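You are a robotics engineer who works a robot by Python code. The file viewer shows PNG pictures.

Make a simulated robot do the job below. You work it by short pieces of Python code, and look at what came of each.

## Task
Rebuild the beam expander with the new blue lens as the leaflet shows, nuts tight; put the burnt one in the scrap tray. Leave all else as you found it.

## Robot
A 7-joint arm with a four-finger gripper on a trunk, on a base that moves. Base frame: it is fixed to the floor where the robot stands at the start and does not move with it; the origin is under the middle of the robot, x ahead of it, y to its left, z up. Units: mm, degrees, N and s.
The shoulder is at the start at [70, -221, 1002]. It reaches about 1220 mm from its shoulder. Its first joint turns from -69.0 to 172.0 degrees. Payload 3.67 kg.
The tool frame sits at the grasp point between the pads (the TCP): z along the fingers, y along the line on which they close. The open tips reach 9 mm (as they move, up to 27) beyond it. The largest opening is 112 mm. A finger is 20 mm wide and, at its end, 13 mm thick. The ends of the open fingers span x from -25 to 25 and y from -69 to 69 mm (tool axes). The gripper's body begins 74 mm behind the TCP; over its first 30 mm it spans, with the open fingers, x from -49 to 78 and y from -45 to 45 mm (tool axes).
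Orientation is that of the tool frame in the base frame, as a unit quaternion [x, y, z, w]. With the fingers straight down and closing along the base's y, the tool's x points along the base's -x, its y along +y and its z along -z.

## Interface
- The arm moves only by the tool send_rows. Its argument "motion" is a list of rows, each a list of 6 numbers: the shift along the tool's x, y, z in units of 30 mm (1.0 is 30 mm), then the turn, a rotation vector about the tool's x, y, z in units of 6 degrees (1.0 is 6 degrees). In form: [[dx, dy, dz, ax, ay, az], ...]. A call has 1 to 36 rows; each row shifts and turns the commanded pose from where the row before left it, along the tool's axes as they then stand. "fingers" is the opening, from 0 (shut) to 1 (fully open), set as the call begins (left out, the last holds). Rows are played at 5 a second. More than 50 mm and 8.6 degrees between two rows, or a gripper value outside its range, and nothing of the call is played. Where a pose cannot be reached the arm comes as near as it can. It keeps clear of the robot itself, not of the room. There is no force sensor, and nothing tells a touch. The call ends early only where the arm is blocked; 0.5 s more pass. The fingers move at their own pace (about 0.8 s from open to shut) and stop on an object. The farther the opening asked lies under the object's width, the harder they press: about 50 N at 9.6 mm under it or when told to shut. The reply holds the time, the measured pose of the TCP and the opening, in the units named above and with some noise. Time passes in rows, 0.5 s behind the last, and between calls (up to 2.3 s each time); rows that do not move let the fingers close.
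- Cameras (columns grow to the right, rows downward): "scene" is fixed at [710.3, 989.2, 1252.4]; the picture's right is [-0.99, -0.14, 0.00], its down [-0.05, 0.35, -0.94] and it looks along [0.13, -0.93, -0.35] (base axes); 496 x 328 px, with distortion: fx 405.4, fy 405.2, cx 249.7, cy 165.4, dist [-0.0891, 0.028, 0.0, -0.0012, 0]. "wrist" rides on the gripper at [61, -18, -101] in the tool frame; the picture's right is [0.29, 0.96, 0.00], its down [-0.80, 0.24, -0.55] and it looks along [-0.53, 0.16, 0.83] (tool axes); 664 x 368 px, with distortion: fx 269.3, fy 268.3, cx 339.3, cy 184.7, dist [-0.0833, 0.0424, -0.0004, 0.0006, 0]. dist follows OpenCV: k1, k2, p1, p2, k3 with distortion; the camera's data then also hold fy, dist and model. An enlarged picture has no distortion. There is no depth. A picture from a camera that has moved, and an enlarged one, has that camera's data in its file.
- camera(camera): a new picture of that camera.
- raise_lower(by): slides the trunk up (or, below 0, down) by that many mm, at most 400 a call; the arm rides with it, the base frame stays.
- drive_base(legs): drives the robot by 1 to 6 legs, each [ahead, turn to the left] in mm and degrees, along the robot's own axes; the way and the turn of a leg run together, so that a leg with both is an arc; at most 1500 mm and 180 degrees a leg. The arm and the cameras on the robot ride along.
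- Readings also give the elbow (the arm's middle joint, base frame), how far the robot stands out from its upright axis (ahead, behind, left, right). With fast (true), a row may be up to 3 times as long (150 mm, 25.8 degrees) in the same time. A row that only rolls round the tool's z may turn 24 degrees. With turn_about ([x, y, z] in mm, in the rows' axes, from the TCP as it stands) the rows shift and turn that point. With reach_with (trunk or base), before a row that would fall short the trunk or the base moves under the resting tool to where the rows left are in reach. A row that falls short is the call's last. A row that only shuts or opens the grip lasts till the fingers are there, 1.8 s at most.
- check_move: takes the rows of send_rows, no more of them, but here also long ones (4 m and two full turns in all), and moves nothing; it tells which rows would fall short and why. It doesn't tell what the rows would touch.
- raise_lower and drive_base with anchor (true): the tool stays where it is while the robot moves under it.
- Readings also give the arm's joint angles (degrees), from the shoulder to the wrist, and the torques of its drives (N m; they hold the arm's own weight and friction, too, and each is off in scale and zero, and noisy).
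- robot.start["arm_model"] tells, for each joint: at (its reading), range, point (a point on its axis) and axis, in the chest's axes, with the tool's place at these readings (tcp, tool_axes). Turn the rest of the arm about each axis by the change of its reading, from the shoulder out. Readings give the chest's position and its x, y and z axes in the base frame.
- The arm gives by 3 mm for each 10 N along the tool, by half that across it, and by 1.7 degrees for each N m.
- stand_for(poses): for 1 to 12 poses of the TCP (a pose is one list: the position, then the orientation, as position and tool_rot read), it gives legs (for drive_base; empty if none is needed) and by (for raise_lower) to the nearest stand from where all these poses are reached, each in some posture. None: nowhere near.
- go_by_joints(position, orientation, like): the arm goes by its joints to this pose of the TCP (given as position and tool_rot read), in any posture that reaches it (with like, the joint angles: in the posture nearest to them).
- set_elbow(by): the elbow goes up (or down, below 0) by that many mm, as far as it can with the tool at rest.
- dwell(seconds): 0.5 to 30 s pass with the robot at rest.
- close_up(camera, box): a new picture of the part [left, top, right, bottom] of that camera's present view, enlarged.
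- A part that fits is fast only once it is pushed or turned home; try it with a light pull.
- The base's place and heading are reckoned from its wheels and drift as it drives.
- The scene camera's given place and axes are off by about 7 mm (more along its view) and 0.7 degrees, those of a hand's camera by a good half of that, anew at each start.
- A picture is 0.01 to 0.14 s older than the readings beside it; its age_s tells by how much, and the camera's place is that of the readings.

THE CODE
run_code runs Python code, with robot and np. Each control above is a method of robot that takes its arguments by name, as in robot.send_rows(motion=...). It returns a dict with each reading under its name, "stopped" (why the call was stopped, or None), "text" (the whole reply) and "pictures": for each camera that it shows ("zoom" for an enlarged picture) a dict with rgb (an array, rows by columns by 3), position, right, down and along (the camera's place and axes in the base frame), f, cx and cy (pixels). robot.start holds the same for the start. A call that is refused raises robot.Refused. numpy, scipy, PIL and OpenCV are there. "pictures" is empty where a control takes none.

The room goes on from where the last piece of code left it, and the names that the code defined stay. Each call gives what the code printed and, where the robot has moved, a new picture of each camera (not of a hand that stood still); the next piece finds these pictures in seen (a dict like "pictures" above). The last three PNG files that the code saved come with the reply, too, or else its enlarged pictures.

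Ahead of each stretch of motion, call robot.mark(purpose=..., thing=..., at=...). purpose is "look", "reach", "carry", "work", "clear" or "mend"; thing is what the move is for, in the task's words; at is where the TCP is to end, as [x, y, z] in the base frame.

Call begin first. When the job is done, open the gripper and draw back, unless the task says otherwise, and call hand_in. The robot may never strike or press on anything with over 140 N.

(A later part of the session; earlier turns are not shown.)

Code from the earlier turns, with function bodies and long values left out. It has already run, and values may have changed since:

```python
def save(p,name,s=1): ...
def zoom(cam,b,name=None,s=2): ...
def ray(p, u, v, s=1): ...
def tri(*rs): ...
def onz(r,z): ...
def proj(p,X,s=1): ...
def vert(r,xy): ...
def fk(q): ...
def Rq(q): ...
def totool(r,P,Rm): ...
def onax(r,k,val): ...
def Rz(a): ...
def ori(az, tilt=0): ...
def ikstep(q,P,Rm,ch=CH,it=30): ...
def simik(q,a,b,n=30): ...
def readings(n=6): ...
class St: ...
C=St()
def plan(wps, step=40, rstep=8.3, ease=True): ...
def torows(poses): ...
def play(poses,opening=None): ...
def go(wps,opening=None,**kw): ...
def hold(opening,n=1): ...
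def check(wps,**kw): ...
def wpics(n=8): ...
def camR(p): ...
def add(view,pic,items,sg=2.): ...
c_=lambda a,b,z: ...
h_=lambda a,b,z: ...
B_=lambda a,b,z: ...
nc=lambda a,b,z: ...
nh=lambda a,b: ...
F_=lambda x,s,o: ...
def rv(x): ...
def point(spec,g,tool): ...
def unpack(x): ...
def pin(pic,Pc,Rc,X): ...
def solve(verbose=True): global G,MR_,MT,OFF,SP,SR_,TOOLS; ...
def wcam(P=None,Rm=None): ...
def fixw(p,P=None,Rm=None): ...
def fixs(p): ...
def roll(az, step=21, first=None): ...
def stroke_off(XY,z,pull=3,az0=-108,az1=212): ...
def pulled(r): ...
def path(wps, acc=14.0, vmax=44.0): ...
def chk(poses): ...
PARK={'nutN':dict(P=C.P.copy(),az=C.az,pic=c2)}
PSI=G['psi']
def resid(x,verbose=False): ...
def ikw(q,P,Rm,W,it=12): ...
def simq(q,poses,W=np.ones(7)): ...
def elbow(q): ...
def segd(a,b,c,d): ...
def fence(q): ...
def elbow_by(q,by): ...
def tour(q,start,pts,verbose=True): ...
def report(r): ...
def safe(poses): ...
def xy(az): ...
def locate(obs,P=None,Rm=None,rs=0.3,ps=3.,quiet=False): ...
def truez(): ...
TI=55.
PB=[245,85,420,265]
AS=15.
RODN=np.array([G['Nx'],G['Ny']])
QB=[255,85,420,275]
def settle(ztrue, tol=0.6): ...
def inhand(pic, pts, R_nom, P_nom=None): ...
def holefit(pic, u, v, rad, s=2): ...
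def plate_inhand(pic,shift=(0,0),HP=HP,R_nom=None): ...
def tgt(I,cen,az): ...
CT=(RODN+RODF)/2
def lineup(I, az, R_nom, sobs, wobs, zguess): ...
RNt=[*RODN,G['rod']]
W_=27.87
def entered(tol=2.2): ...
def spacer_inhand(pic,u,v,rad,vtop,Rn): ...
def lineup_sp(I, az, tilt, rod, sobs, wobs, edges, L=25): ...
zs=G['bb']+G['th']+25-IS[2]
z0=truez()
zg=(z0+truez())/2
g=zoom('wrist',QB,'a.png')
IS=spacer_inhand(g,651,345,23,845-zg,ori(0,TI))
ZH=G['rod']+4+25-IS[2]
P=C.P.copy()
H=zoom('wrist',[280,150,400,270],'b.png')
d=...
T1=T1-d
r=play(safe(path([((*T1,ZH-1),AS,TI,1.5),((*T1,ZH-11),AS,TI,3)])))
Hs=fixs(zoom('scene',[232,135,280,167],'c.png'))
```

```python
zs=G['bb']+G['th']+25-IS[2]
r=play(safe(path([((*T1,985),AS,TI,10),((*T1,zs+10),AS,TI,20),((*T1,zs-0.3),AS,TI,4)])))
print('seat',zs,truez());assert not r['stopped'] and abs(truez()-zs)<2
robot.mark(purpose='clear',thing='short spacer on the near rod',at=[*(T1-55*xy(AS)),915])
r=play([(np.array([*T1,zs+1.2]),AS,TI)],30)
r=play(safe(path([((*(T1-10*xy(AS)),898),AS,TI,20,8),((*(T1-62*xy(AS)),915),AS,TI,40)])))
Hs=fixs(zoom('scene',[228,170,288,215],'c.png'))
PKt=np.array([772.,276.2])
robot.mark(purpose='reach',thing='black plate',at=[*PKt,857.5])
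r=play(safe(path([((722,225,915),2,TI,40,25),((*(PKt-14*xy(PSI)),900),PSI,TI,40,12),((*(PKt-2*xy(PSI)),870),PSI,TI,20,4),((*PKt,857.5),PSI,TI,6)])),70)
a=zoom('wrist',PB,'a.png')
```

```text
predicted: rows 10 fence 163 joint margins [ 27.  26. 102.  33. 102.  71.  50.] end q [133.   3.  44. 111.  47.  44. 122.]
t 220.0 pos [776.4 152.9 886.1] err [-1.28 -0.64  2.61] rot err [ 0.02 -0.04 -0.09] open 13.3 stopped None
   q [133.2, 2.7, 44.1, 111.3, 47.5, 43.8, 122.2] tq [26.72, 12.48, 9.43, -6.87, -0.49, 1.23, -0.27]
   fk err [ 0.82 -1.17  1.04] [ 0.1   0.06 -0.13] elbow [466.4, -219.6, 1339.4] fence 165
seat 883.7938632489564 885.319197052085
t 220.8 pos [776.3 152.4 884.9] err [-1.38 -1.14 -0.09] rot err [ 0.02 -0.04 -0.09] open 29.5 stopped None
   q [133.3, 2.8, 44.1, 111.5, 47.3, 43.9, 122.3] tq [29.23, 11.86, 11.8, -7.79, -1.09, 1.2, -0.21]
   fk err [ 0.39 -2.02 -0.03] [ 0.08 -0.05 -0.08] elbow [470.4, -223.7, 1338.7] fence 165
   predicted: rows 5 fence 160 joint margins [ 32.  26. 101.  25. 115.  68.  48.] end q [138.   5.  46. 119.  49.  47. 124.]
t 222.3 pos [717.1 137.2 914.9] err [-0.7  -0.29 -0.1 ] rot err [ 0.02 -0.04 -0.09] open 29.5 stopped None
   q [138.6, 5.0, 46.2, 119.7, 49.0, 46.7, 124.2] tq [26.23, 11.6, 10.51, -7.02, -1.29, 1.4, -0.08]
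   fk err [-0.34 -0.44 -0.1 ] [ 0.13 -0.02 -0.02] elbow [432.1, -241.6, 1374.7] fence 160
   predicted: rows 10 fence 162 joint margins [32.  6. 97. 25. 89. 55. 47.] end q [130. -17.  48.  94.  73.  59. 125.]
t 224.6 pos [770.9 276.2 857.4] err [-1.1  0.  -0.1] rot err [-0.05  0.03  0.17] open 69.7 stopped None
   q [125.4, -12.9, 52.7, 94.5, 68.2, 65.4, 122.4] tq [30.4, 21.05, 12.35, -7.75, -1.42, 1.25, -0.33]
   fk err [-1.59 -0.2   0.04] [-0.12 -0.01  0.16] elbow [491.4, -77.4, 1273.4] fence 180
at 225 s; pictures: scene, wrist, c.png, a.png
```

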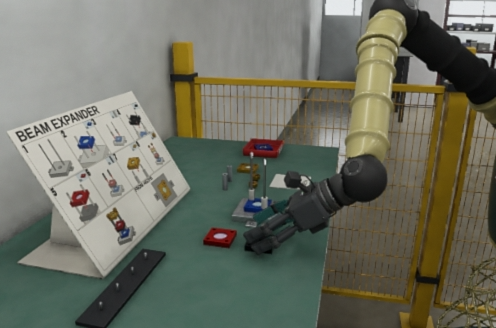

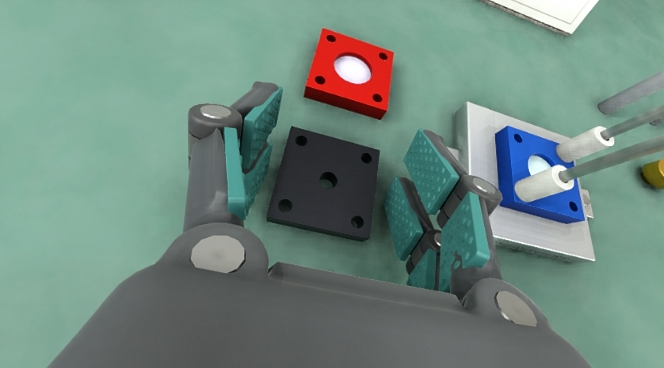

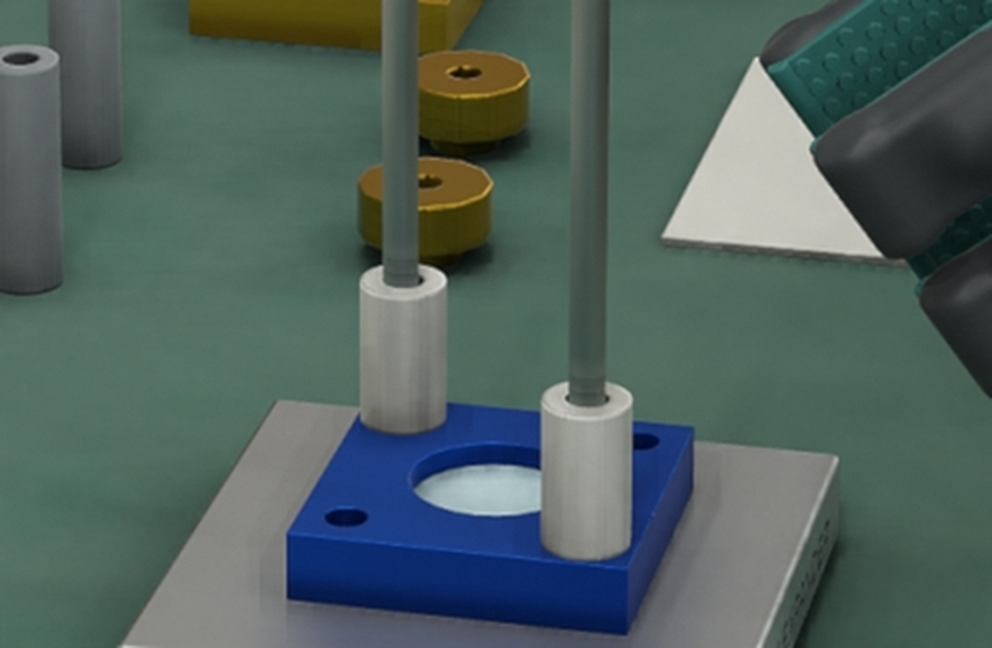

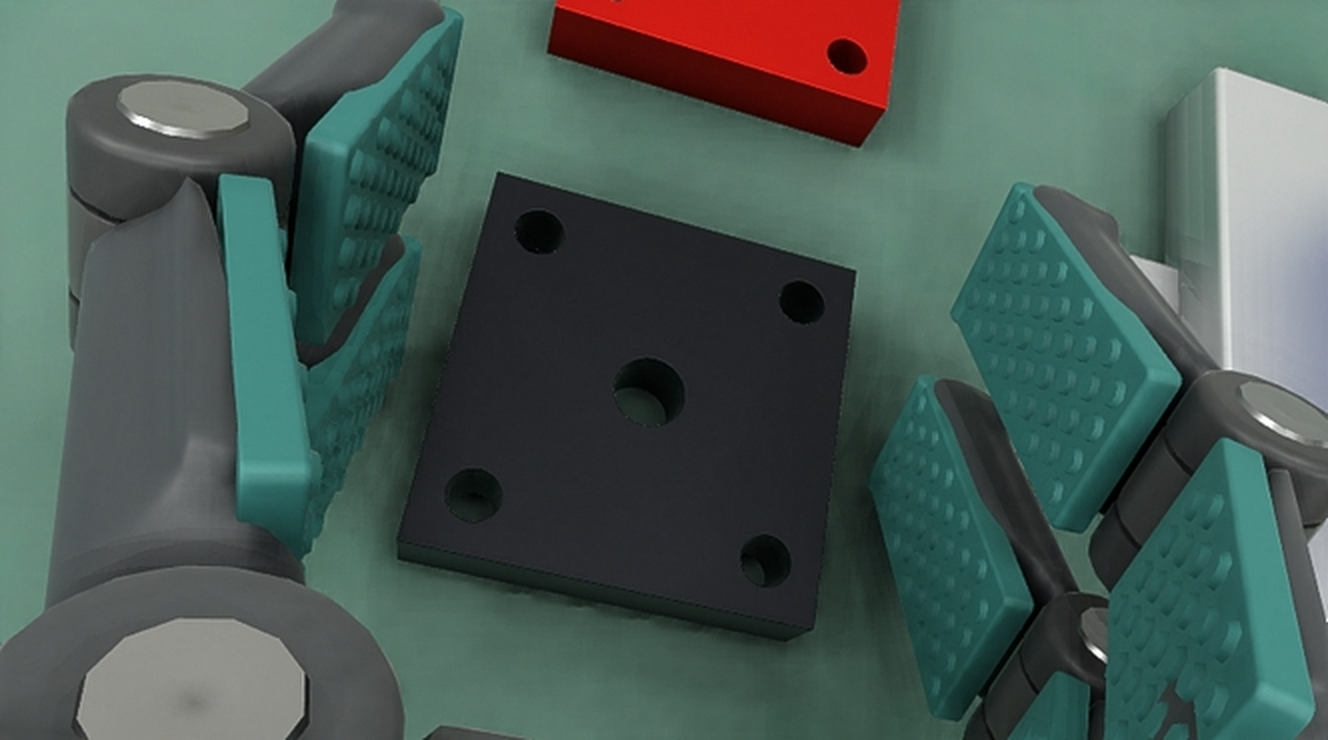

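```python
r=hold(46)
assert 54<r['opening']<58
g=zoom('wrist',PB,'a.png');IK=plate_inhand(g,(0,-7))
assert abs(IK[0]-6.5)<2 and abs(IK[2]+25.5)<2
TB=tgt(IK,CT,PSI)+[0.2,0.1];ZH=G['rod']+3.8+11.9-IK[2]
robot.mark(purpose='carry',thing='black plate: onto the rods',at=[*TB,910])
P=C.P.copy()
r=play(safe(path([((*P[:2],880),PSI,TI,20,5),((*P[:2],1032),PSI,TI,44,70),((*TB,1030),PSI,TI,44,14),((*TB,ZH),PSI,TI,8)])))
H2=zoom('wrist',[262,190,322,250],'b.png');Hs=fixs(zoom('scene',[232,130,292,175],'c.png'))
```

```text
t 225.2 pos [771.  276.1 857.5] err [-1.  -0.1  0. ] rot err [-0.05  0.03  0.17] open 56.1 stopped None
   q [125.4, -12.9, 52.6, 94.5, 68.2, 65.4, 122.4] tq [30.14, 21.01, 12.15, -7.37, -1.38, 1.08, -0.25]
   fk err [-1.1  -1.17 -0.3 ] [-0.2  -0.03  0.1 ] elbow [491.4, -77.4, 1273.4] fence 180
[array([545.7, 232.5]), array([806.6, 304.2]), array([478.2, 494.8]), array([769.5, 562.4])]
in hand [  7.29   0.15 -26.37   0.03  -0.05  -0.11] res [-0.4  0.1  0.3  0.2  0.1  0.  -0.1 -0.2]
   predicted: rows 11 fence 160 joint margins [33. 10. 88. 40. 86. 48. 50.] end q [136.   5.  54. 104.  72.  63. 111.]
t 227.9 pos [ 793.   132.7 1008.5] err [-0.34 -1.02  0.76] rot err [-0.1   0.13  0.02] open 56.1 stopped None
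   q [135.8, 5.4, 54.7, 104.2, 71.4, 63.1, 110.2] tq [29.54, 13.71, 13.46, -9.18, -1.64, 1.11, -0.3]
   fk err [ 0.78 -1.54  1.02] [-0.04 -0.02  0.08] elbow [449.4, -239.3, 1360.4] fence 160
at 228 s; pictures: scene, wrist, a.png, b.png, c.png
```

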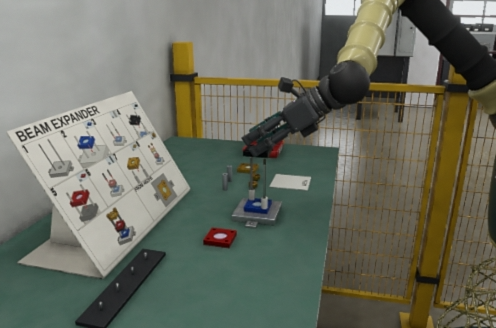

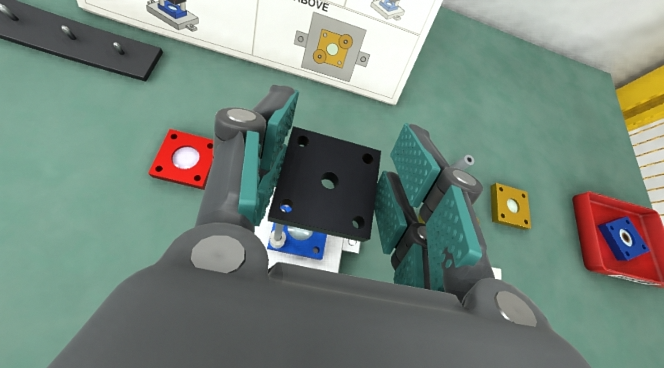

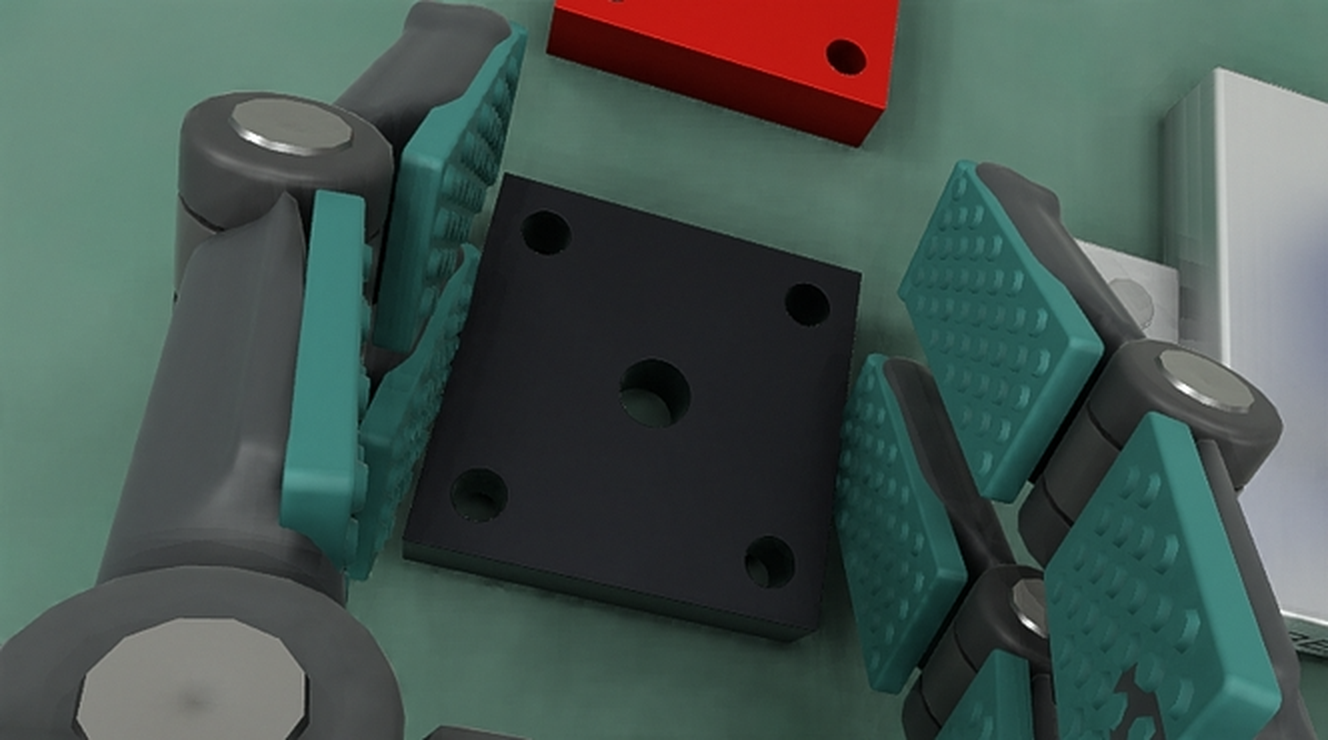

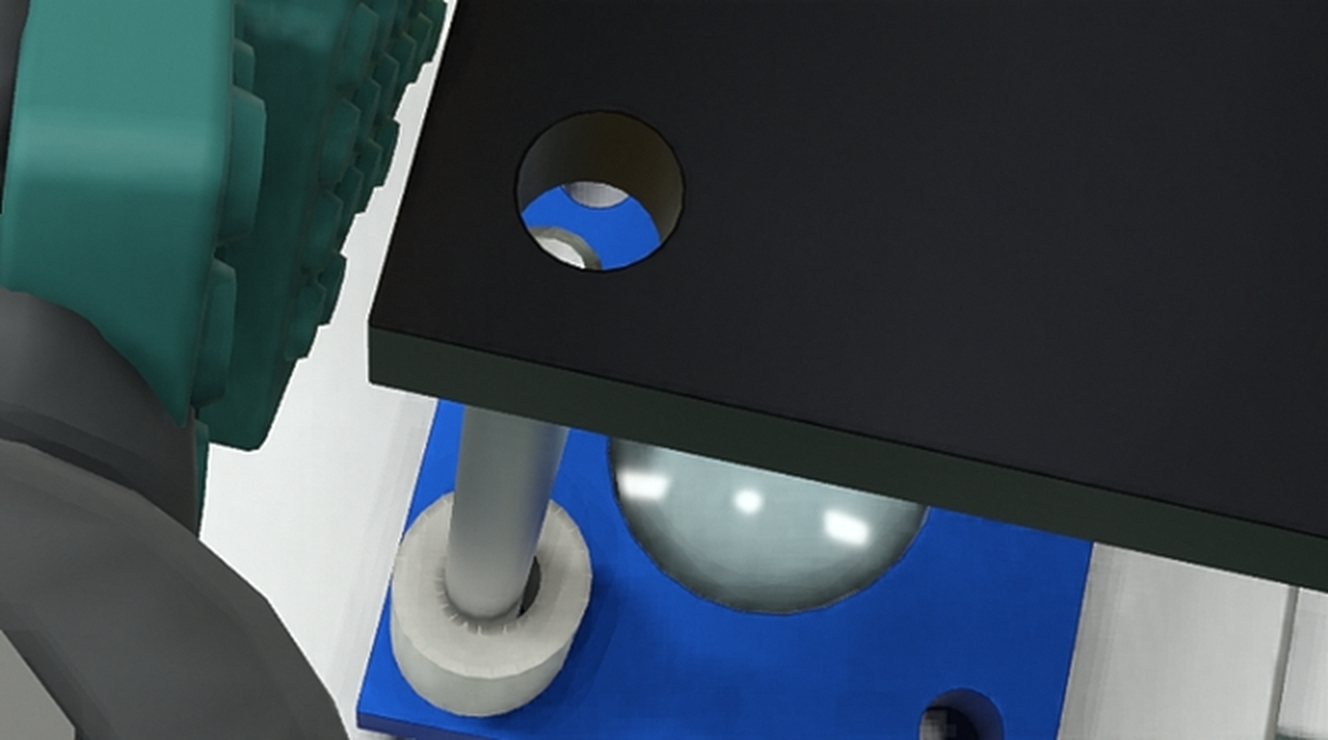

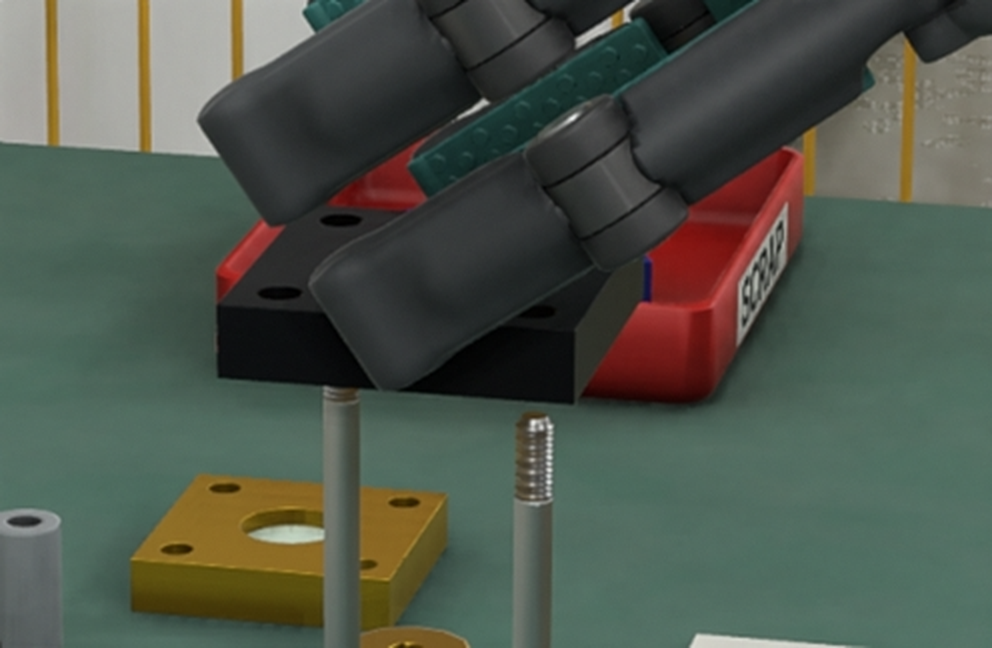

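```python
so=[(Hs,(W_,W_,0),218,305),(Hs,(-W_,W_,0),577,330),(Hs,(W_,W_,-11.8),218,377),(Hs,(-W_,W_,-11.8),575,404),(Hs,(20,20,0),279,293),(Hs,(20,-20,0),341,220)]
x=lineup(IK,PSI,ori(0,TI),so,[(H2,RNt,544,284,5),(H2,[*RODN,871.8],483,582,5)],981)
d=x[:2]-CT;assert np.linalg.norm(d)<2.5
T1=TB-d
r=play(safe(path([((*T1,ZH-1.5),PSI,TI,1.5),((*T1,ZH-11),PSI,TI,3)])))
ok=entered()
H=zoom('wrist',PB,'a.png');Hs=fixs(zoom('scene',[232,130,292,175],'c.png'))
```

```text
centre - wanted [ 0.07 -1.46] top z 981.8097404883445 rot [ 0.07 -0.08 -0.23] sd [0.1  0.24 0.13 0.18 0.18 0.16] res [-0.4 -0.5 -1.3 -0.4  0.   0.4 -0.5 -0.2  0.6 -0.1 -0.1  0.3 -0.1 -1.6  0.5 -0.4  0.3 -0.3 -0.9]
   predicted: rows 5 fence 161 joint margins [34. 28. 92. 40. 93. 52. 60.] end q [135.   5.  54. 104.  70.  63. 112.]
t 229.3 pos [792.4 134.5 996.7] err [-0.87 -0.68 -0.04] rot err [-0.11 -0.13  0.02] open 56.1 stopped None
   q [135.1, 4.9, 54.4, 104.5, 70.4, 63.2, 111.4] tq [29.4, 11.99, 13.94, -9.15, -1.62, 1.03, -0.28]
   fk err [-0.16 -0.45 -0.09] [-0.13 -0.06  0.17] elbow [451.6, -233.7, 1360.2] fence 161
z above command -0.06
at 229 s; pictures: scene, wrist, a.png, c.png
```

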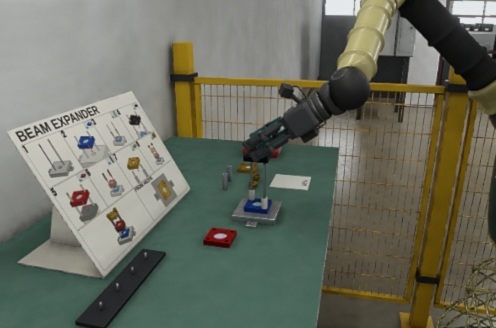

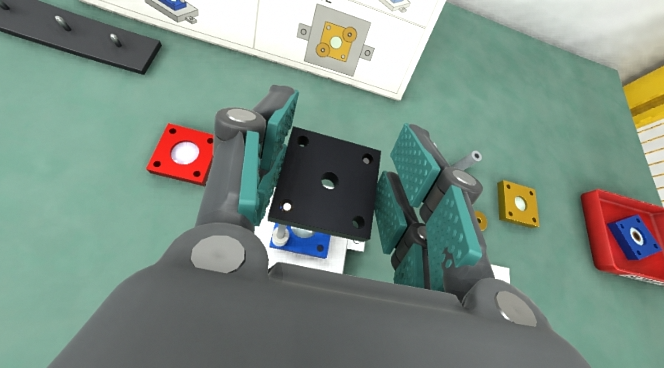

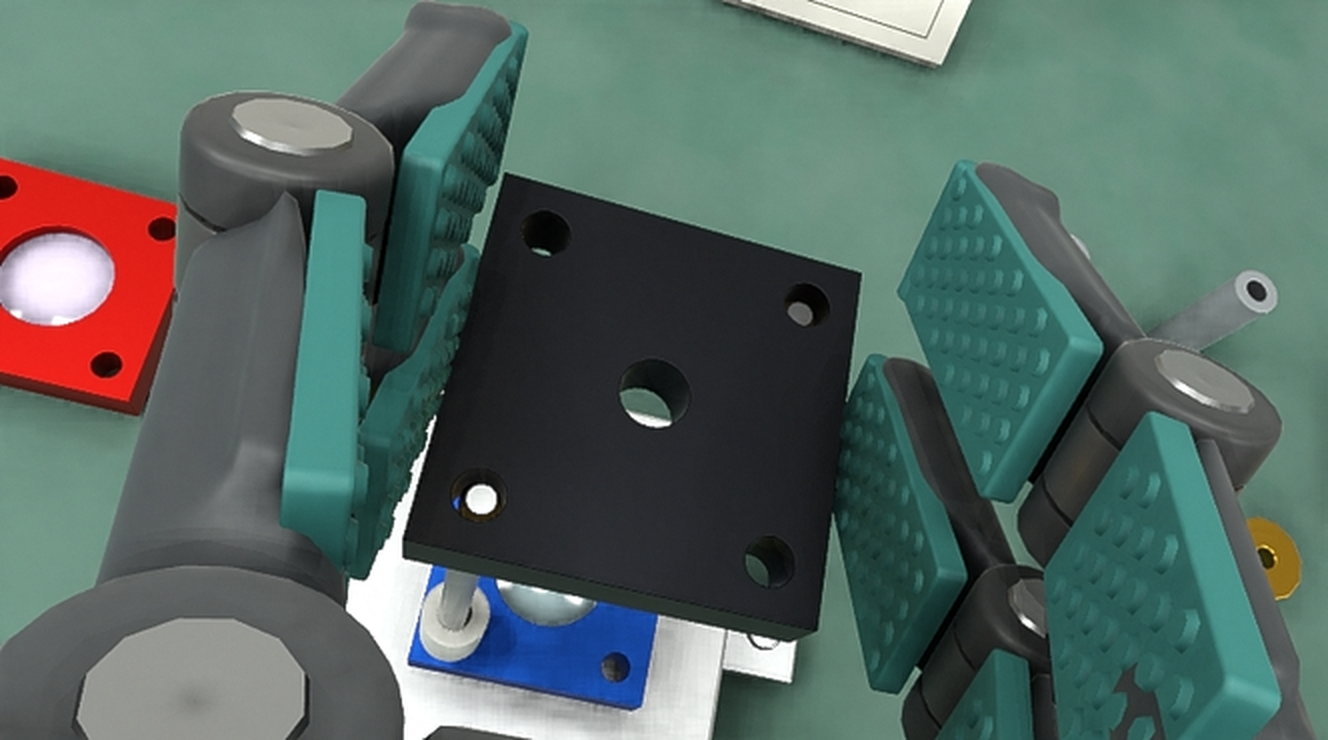

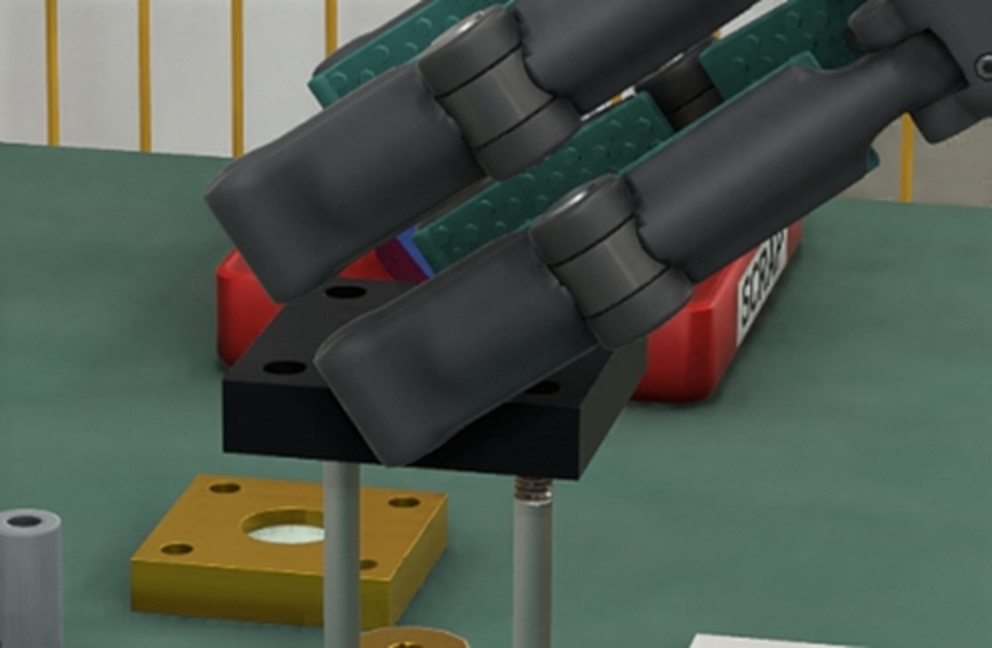

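```python
zs=G['kb']+11.9-IK[2];T2=tgt(IK,CT,PSI)+[0.7,0.2]
r=play(safe(path([((*(T1+[0.3,-0.5]),985),PSI,TI,8),((*T2,zs+10),PSI,TI,16),((*T2,zs-0.9),PSI,TI,4)])))
print('seat',zs,truez());assert not r['stopped'] and abs(truez()-zs)<2
robot.mark(purpose='clear',thing='black plate',at=[*(T2-70*xy(PSI)),932])
r=play([(np.array([*T2,zs+0.5]),PSI,TI)],70)
PRt=np.array([859.,265.6])
robot.mark(purpose='reach',thing='red plate',at=[*PRt,857.5])
r=play(safe(path([((*(T2-10*xy(PSI)),924),PSI,TI,20,8),((*(T2-80*xy(PSI)),932),PSI,TI,40,14),((728,272,925),PSI,TI,44,40),((*(PRt-14*xy(PSI)),900),PSI,TI,44,14),((*(PRt-2*xy(PSI)),870),PSI,TI,20,4),((*PRt,857.5),PSI,TI,6)])))
a=zoom('wrist',PB,'a.png');b=zoom('wrist',[480,150,664,368],'b.png')
```

```text
predicted: rows 10 fence 162 joint margins [35. 26. 93. 38. 94. 52. 52.] end q [130.   3.  51. 106.  63.  63. 120.]
t 231.6 pos [793.6 133.4 909.4] err [-0.24 -0.42 -0.1 ] rot err [0.01 0.28 0.07] open 56.1 stopped None
   q [130.0, 2.5, 50.8, 106.0, 63.4, 62.8, 119.6] tq [31.56, 13.59, 12.78, -7.84, -1.57, 1.36, -0.31]
   fk err [-0.83 -1.68  0.63] [0.07 0.14 0.04] elbow [483.9, -215.9, 1314.8] fence 166
seat 910.3979242678461 909.7614864179471
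t 232.4 pos [793.3 134.5 911.6] err [-0.54  0.68  0.7 ] rot err [0.01 0.28 0.07] open 70.1 stopped None
   q [130.1, 2.5, 50.9, 106.0, 63.6, 62.8, 119.4] tq [30.03, 13.11, 12.67, -7.77, -1.53, 1.19, -0.31]
   fk err [-1.71 -1.15  0.94] [0.03 0.18 0.1 ] elbow [484.8, -214.9, 1316.7] fence 166
   predicted: rows 13 fence 166 joint margins [36. 12. 89. 32. 93. 46. 48.] end q [120. -11.  51.  84.  67.  62. 114.]
t 235.5 pos [857.7 266.2 857.1] err [-1.3  0.6 -0.4] rot err [0.01 0.28 0.07] open 70.1 stopped None
   q [120.2, -11.1, 51.2, 84.2, 67.1, 61.7, 113.8] tq [33.4, 18.88, 13.39, -8.54, -1.59, 1.15, -0.3]
   fk err [-1.69 -1.77 -0.27] [-0.04  0.1   0.02] elbow [519.7, -93.6, 1234.9] fence 180
at 235 s; pictures: scene, wrist, a.png, b.png
```

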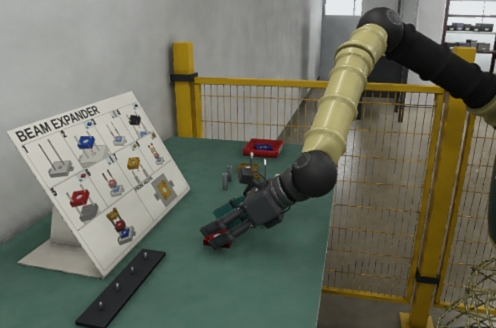

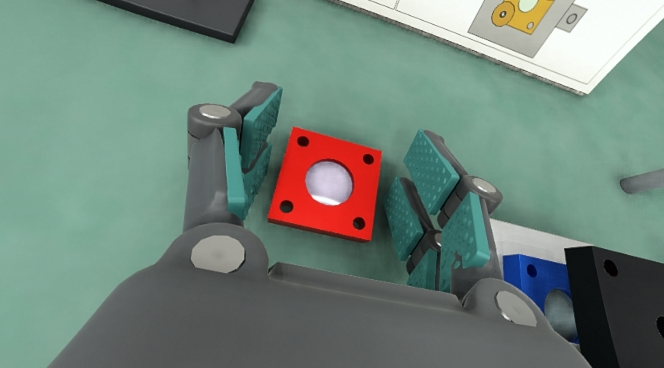

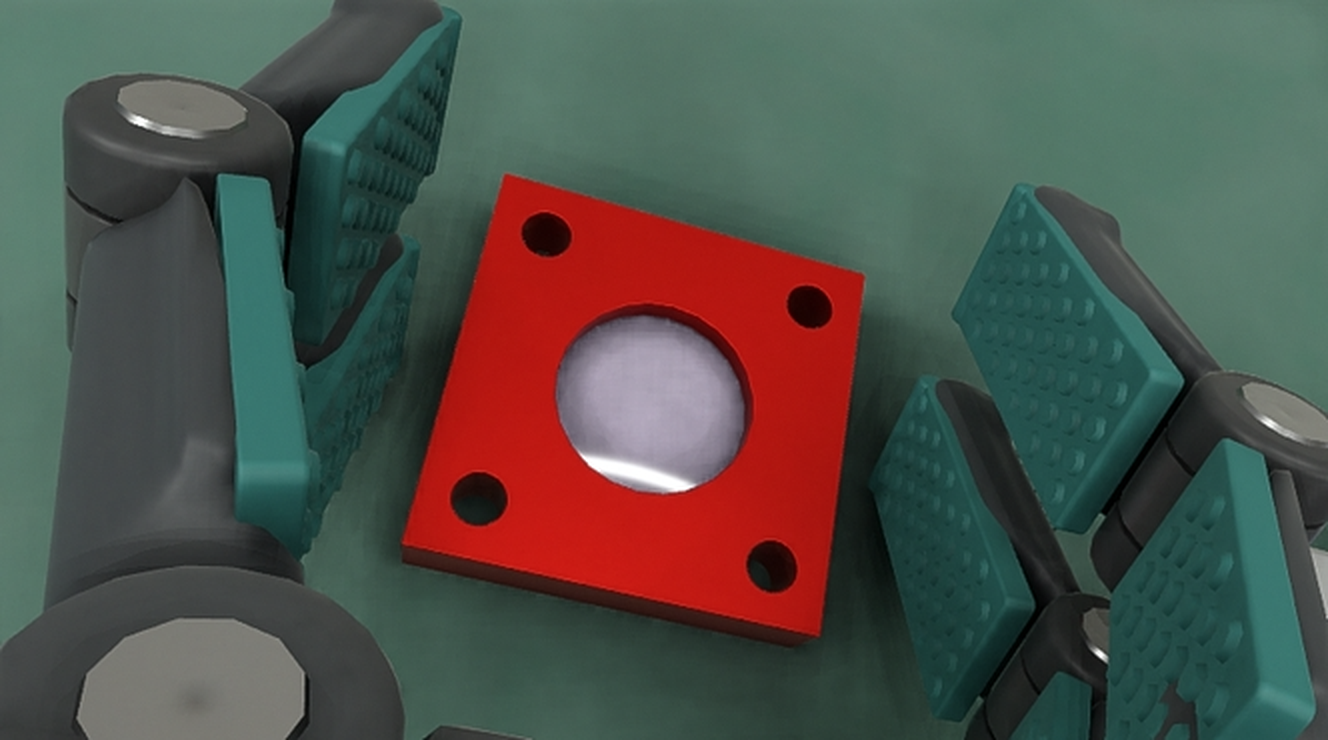

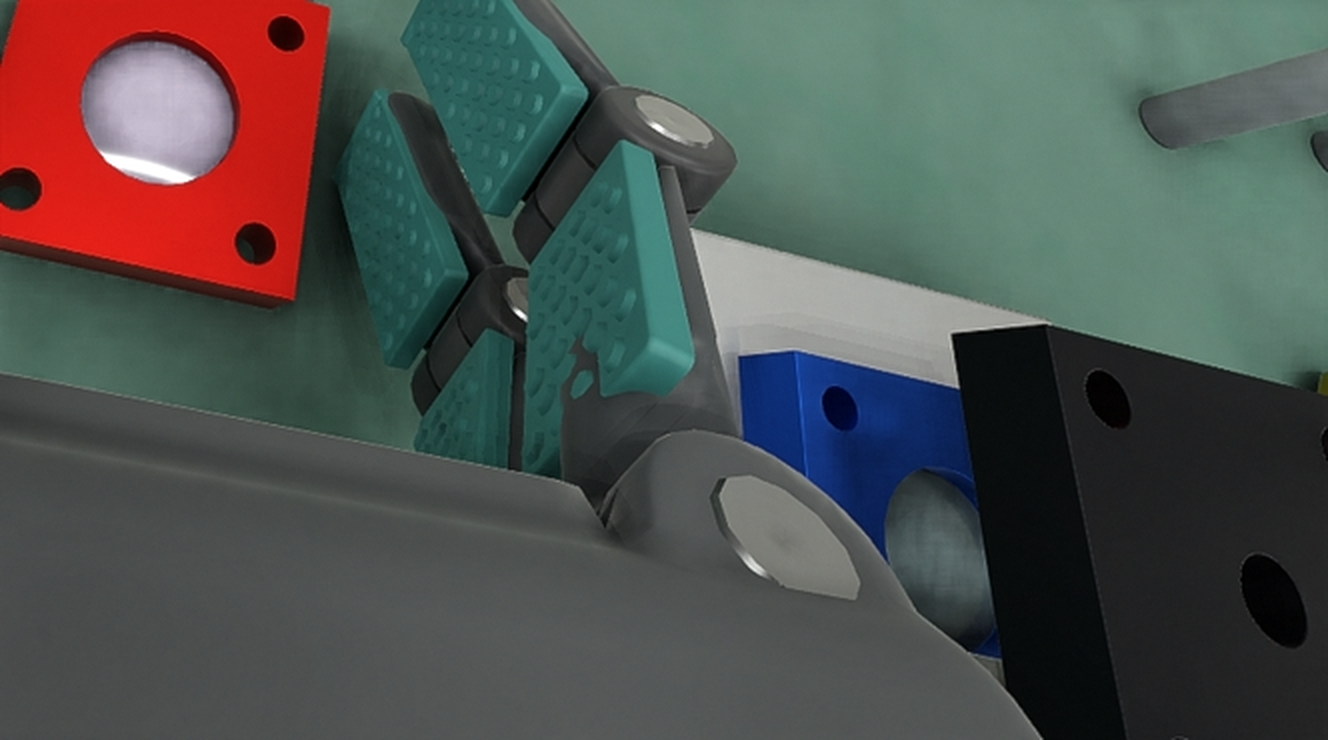

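```python
r=hold(46)
assert 54<r['opening']<58
g=zoom('wrist',PB,'a.png');IR=plate_inhand(g,(0,-4))
assert abs(IR[0]-6.5)<2 and abs(IR[2]+25.5)<2
TB=tgt(IR,CT,PSI)+[0.4,0.9];ZH=G['rod']+3.3+11.9-IR[2]
robot.mark(purpose='carry',thing='red plate: onto the rods',at=[*TB,921])
P=C.P.copy()
r=play(safe(path([((*P[:2],880),PSI,TI,20,5),((*P[:2],1032),PSI,TI,44,70),((*TB,1030),PSI,TI,44,14),((*TB,ZH),PSI,TI,8)])))
H2=zoom('wrist',[262,190,322,250],'b.png');Hs=fixs(zoom('scene',[232,130,292,175],'c.png'))
```

```text
t 236.0 pos [857.6 266.1 857.2] err [-1.4  0.5 -0.3] rot err [0.01 0.28 0.07] open 56.0 stopped None
   q [120.2, -11.1, 51.3, 84.3, 67.1, 61.7, 113.8] tq [33.45, 18.65, 12.32, -7.71, -1.64, 1.01, -0.26]
   fk err [-2.86 -0.93 -0.54] [-0.    0.19  0.13] elbow [519.7, -93.6, 1234.9] fence 180
[array([545.2, 233.8]), array([807.7, 305.5]), array([478.2, 497.4]), array([769.9, 564.7])]
in hand [  6.88   0.11 -26.01   0.02  -0.14  -0.07] res [ 0.   0.1 -0.   0.1 -0.1 -0.   0.1 -0.1]
   predicted: rows 12 fence 159 joint margins [34. 12. 89. 40. 88. 51. 59.] end q [135.   5.  55. 104.  71.  64. 110.]
t 238.7 pos [ 791.5  134.9 1007.8] err [-2.45  0.38  0.92] rot err [0.11 0.12 0.12] open 56.0 stopped None
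   q [135.1, 5.6, 55.5, 104.1, 71.1, 63.9, 110.1] tq [30.23, 13.43, 14.2, -9.14, -1.57, 1.17, -0.31]
   fk err [-1.97 -1.05  0.97] [0.09 0.1  0.05] elbow [452.9, -243.2, 1354.3] fence 160
at 239 s; pictures: scene, wrist, a.png, b.png, c.png
```

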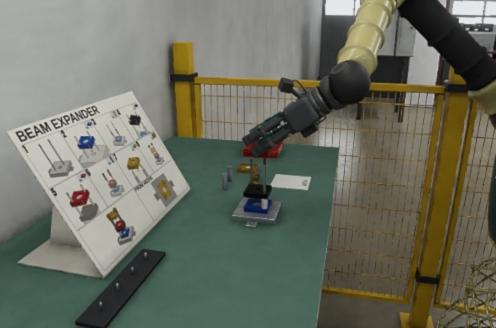

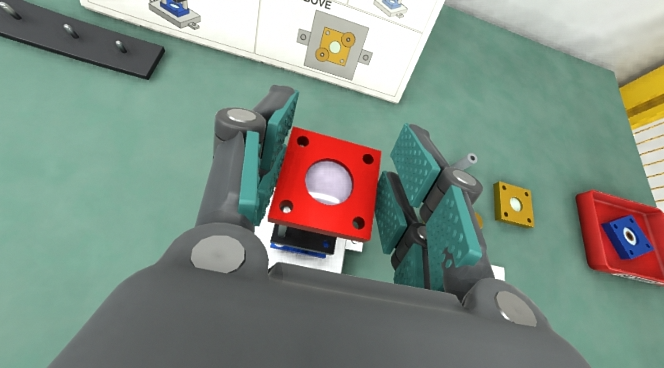

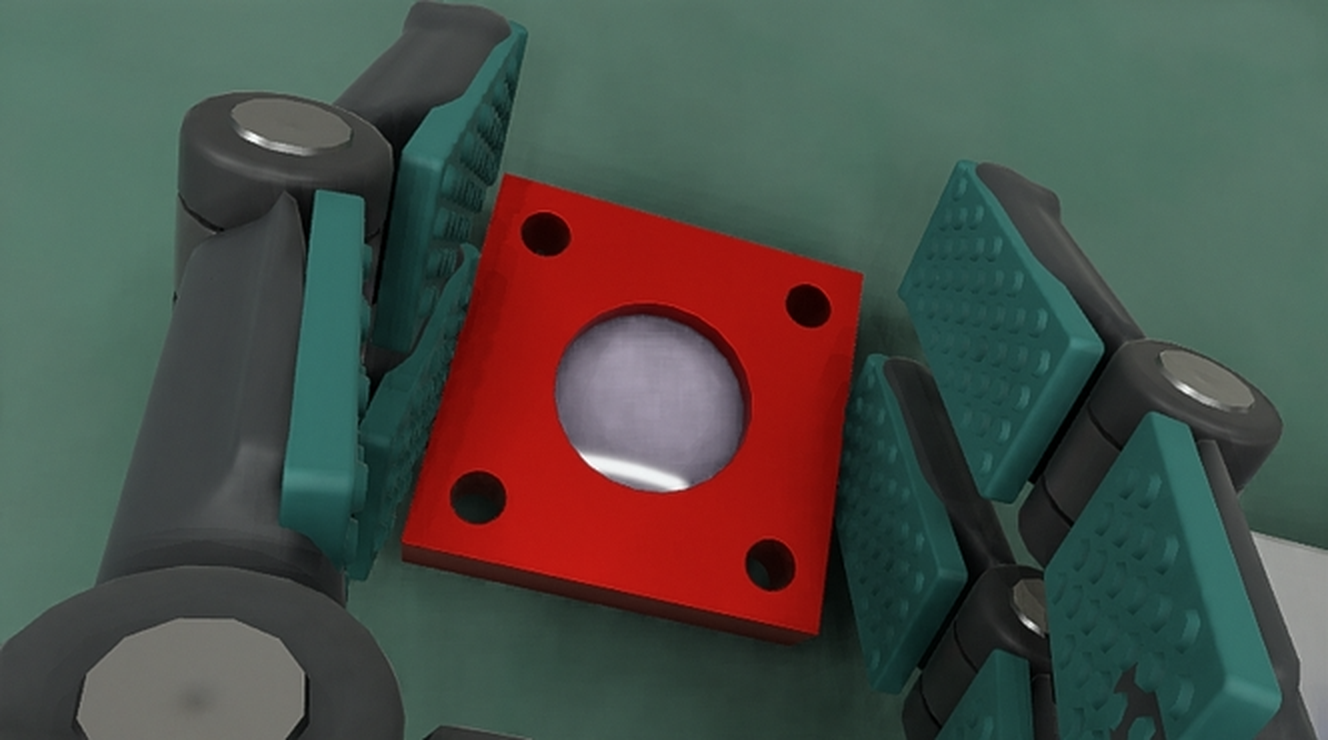

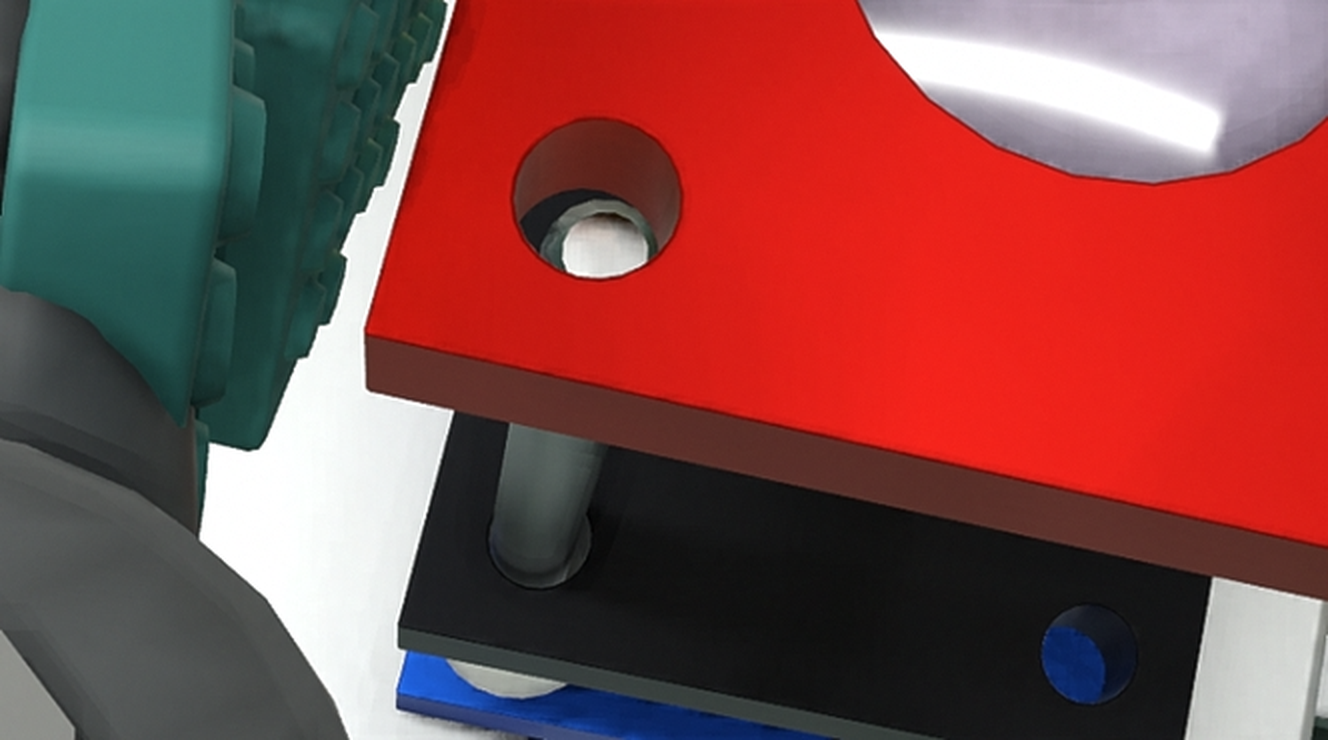

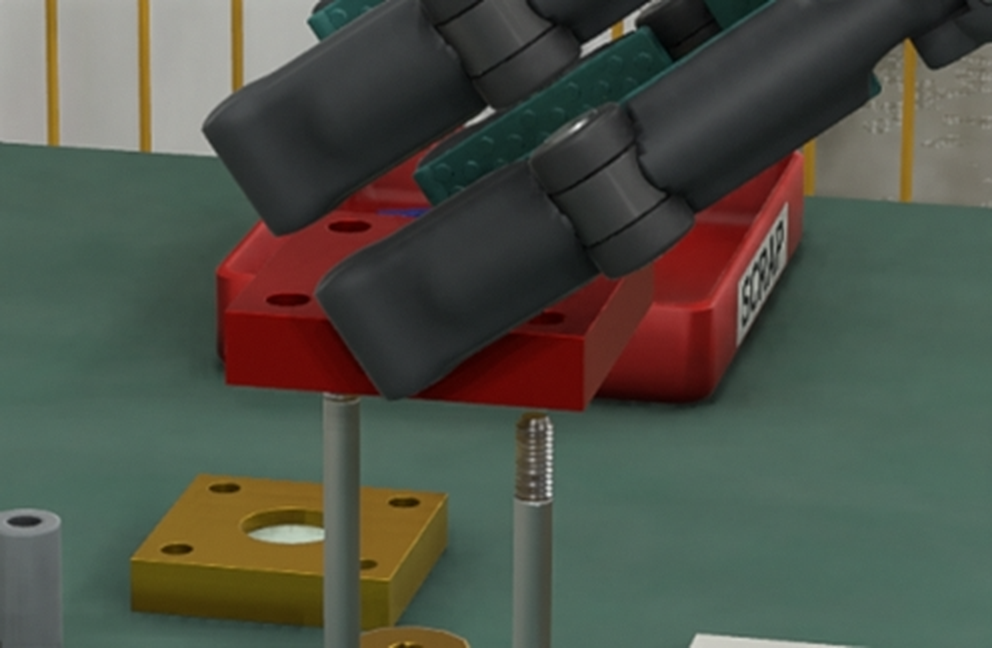

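```python
so=[(Hs,(W_,W_,0),227,312),(Hs,(-W_,W_,0),585,337),(Hs,(W_,W_,-11.8),226,383),(Hs,(-W_,W_,-11.8),583,410),(Hs,(20,20,0),288,299),(Hs,(20,-20,0),349,226)]
x=lineup(IR,PSI,ori(0,TI),so,[(H2,RNt,605,254,4),(H2,[*RODN,884],537,538,5)],981)
d=x[:2]-CT;assert np.linalg.norm(d)<2.5
T1=TB-d
r=play(safe(path([((*T1,ZH-1.2),PSI,TI,1.5),((*T1,ZH-11),PSI,TI,3)])))
ok=entered()
H=zoom('wrist',PB,'a.png')
```

```text
centre - wanted [-1.61  1.22] top z 981.6735823459559 rot [ 0.04  0.07 -0.11] sd [0.1  0.2  0.12 0.18 0.18 0.16] res [-0.9 -1.  -0.2 -0.4  0.2  0.7  0.4  0.6  0.2  0.   0.1  0.1  0.1  0.1 -0.2 -0.4  0.2  0.3 -0.4]
   predicted: rows 6 fence 160 joint margins [35. 28. 92. 40. 93. 51. 61.] end q [134.   5.  55. 104.  70.  64. 111.]
t 240.2 pos [795.  133.6 996.5] err [-0.56  0.3   0.62] rot err [0.   0.12 0.33] open 56.0 stopped None
   q [134.3, 5.4, 54.9, 104.3, 70.1, 63.6, 110.9] tq [29.67, 14.76, 13.65, -8.71, -1.61, 1.23, -0.29]
   fk err [-1.61 -0.98 -1.28] [-0.04  0.26  0.18] elbow [455.6, -241.3, 1349.0] fence 160
z above command -0.33
at 240 s; pictures: scene, wrist, a.png
```

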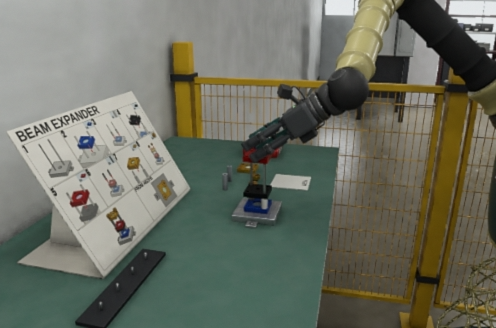

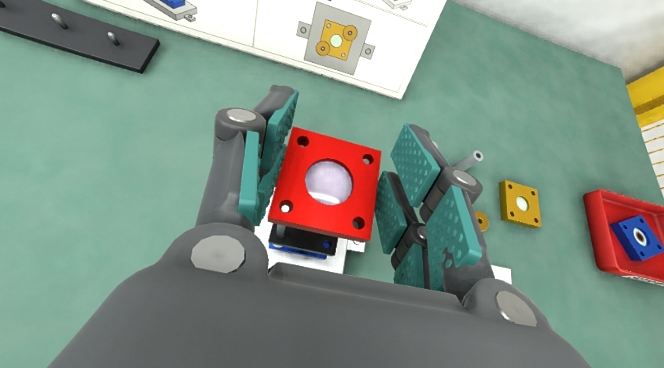

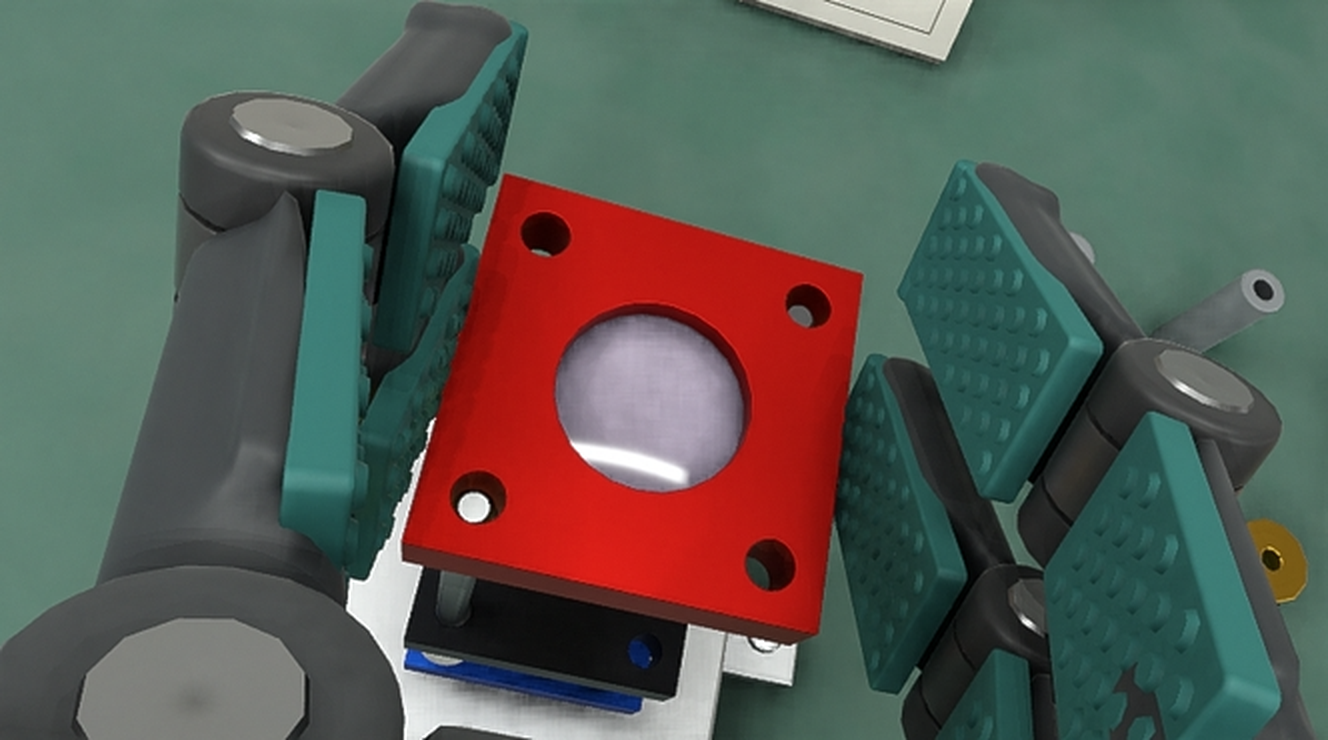

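```python
zs=G['kb']+G['th']+11.9-IR[2];T2=tgt(IR,CT,PSI)+[1.0,0.2]
r=play(safe(path([((*(T1+[-0.3,0.3]),985),PSI,TI,8),((*T2,zs+10),PSI,TI,16),((*T2,zs-0.8),PSI,TI,4)])))
print('seat',zs,truez());assert not r['stopped'] and abs(truez()-zs)<2
robot.mark(purpose='clear',thing='red plate',at=[*(T2-20*xy(PSI)),1020])
r=play([(np.array([*T2,zs+0.5]),PSI,TI)],70)
Hs=fixs(zoom('scene',[232,160,292,205],'c.png'))
q=np.array(C.last['joint angles'])
tour(q,((*T2,zs),PSI,55),[((775,136,1025),PSI,55),((893,-15,864),45,0),((807,100,941),45,0),((893,-78,864),45,0),((772,144,941),45,0),((864,-163,847),PSI,0),((800,133,968),PSI,0),((830,-25,850),55,0),((783,155,1000),210,0),((783,155,985),-108,0),((830,-85,850),40,0),((818,111,1000),210,0),((818,111,985),-108,0)])
```

```text
predicted: rows 9 fence 161 joint margins [36. 26. 92. 38. 94. 51. 54.] end q [130.   3.  52. 106.  64.  64. 118.]
t 242.3 pos [793.  133.6 921.2] err [-1.55 -0.22  0.16] rot err [0.05 0.12 0.22] open 56.0 stopped None
   q [129.8, 3.5, 52.3, 105.9, 63.7, 63.9, 117.9] tq [30.69, 13.43, 13.9, -6.95, -1.54, 1.05, -0.27]
   fk err [-1.9  -0.93  0.52] [-0.02  0.1   0.18] elbow [484.4, -225.9, 1318.0] fence 164
seat 921.8390028150154 921.3804674181044
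t 243.1 pos [791.5 133.2 923.2] err [-3.05 -0.62  0.86] rot err [0.05 0.12 0.22] open 70.3 stopped None
   q [129.8, 3.6, 52.3, 105.8, 63.9, 63.9, 117.8] tq [30.54, 13.09, 13.97, -7.52, -1.42, 1.12, -0.25]
   fk err [-1.18 -2.12 -0.11] [ 0.05  0.19 -0.02] elbow [483.7, -224.2, 1318.4] fence 164
((775, 136, 1025), np.float64(-6.27542954151286), 55) [137.   6.  57. 106.  72.  65. 110.] [ 442. -247. 1367.] fence 158
((893, -15, 864), 45, 0) [111.  17.  63.  72. 116.  78.   2.] [ 549. -341. 1170.] fence 119
((807, 100, 941), 45, 0) [117.  11.  67.  79. 120.  80.  14.] [ 535. -292. 1228.] fence 135
((893, -78, 864), 45, 0) [112.  22.  62.  75. 115.  78.  -0.] [ 535. -388. 1171.] fence 118
((772, 144, 941), 45, 0) [118.   9.  68.  81. 121.  79.  19.] [ 534. -268. 1236.] fence 120
((864, -163, 847), np.float64(-6.27542954151286), 0) [118.  28.  52.  83. 118.  72.  48.] [ 497. -445. 1201.] fence 92
((800, 133, 968), np.float64(-6.27542954151286), 0) [123.   7.  62.  76. 128.  78.  63.] [ 518. -249. 1267.] fence 96
((830, -25, 850), 55, 0) [113.  22.  63.  85. 113.  76.  -0.] [ 532. -388. 1178.] fence 118
((783, 155, 1000), 210, 0) [ 110.    9.   86.   75.  109.   94. -144.] [ 559. -269. 1177.] fence 120
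((783, 155, 985), -108, 0) [136.  -5.  41.  76. 154.  68. 153.] [ 446. -154. 1357.] fence 155
((830, -85, 850), 40, 0) [117.  25.  56.  87. 117.  72.  10.] [ 508. -417. 1206.] fence 104
((818, 111, 1000), 210, 0) [ 111.   11.   82.   73.  111.   93. -149.] [ 554. -290. 1184.] fence 107
((818, 111, 985), -108, 0) [136.  -4.  36.  74. 157.  68. 146.] [ 450. -163. 1353.] fence 150
at 243 s; pictures: scene, wrist, c.png
```

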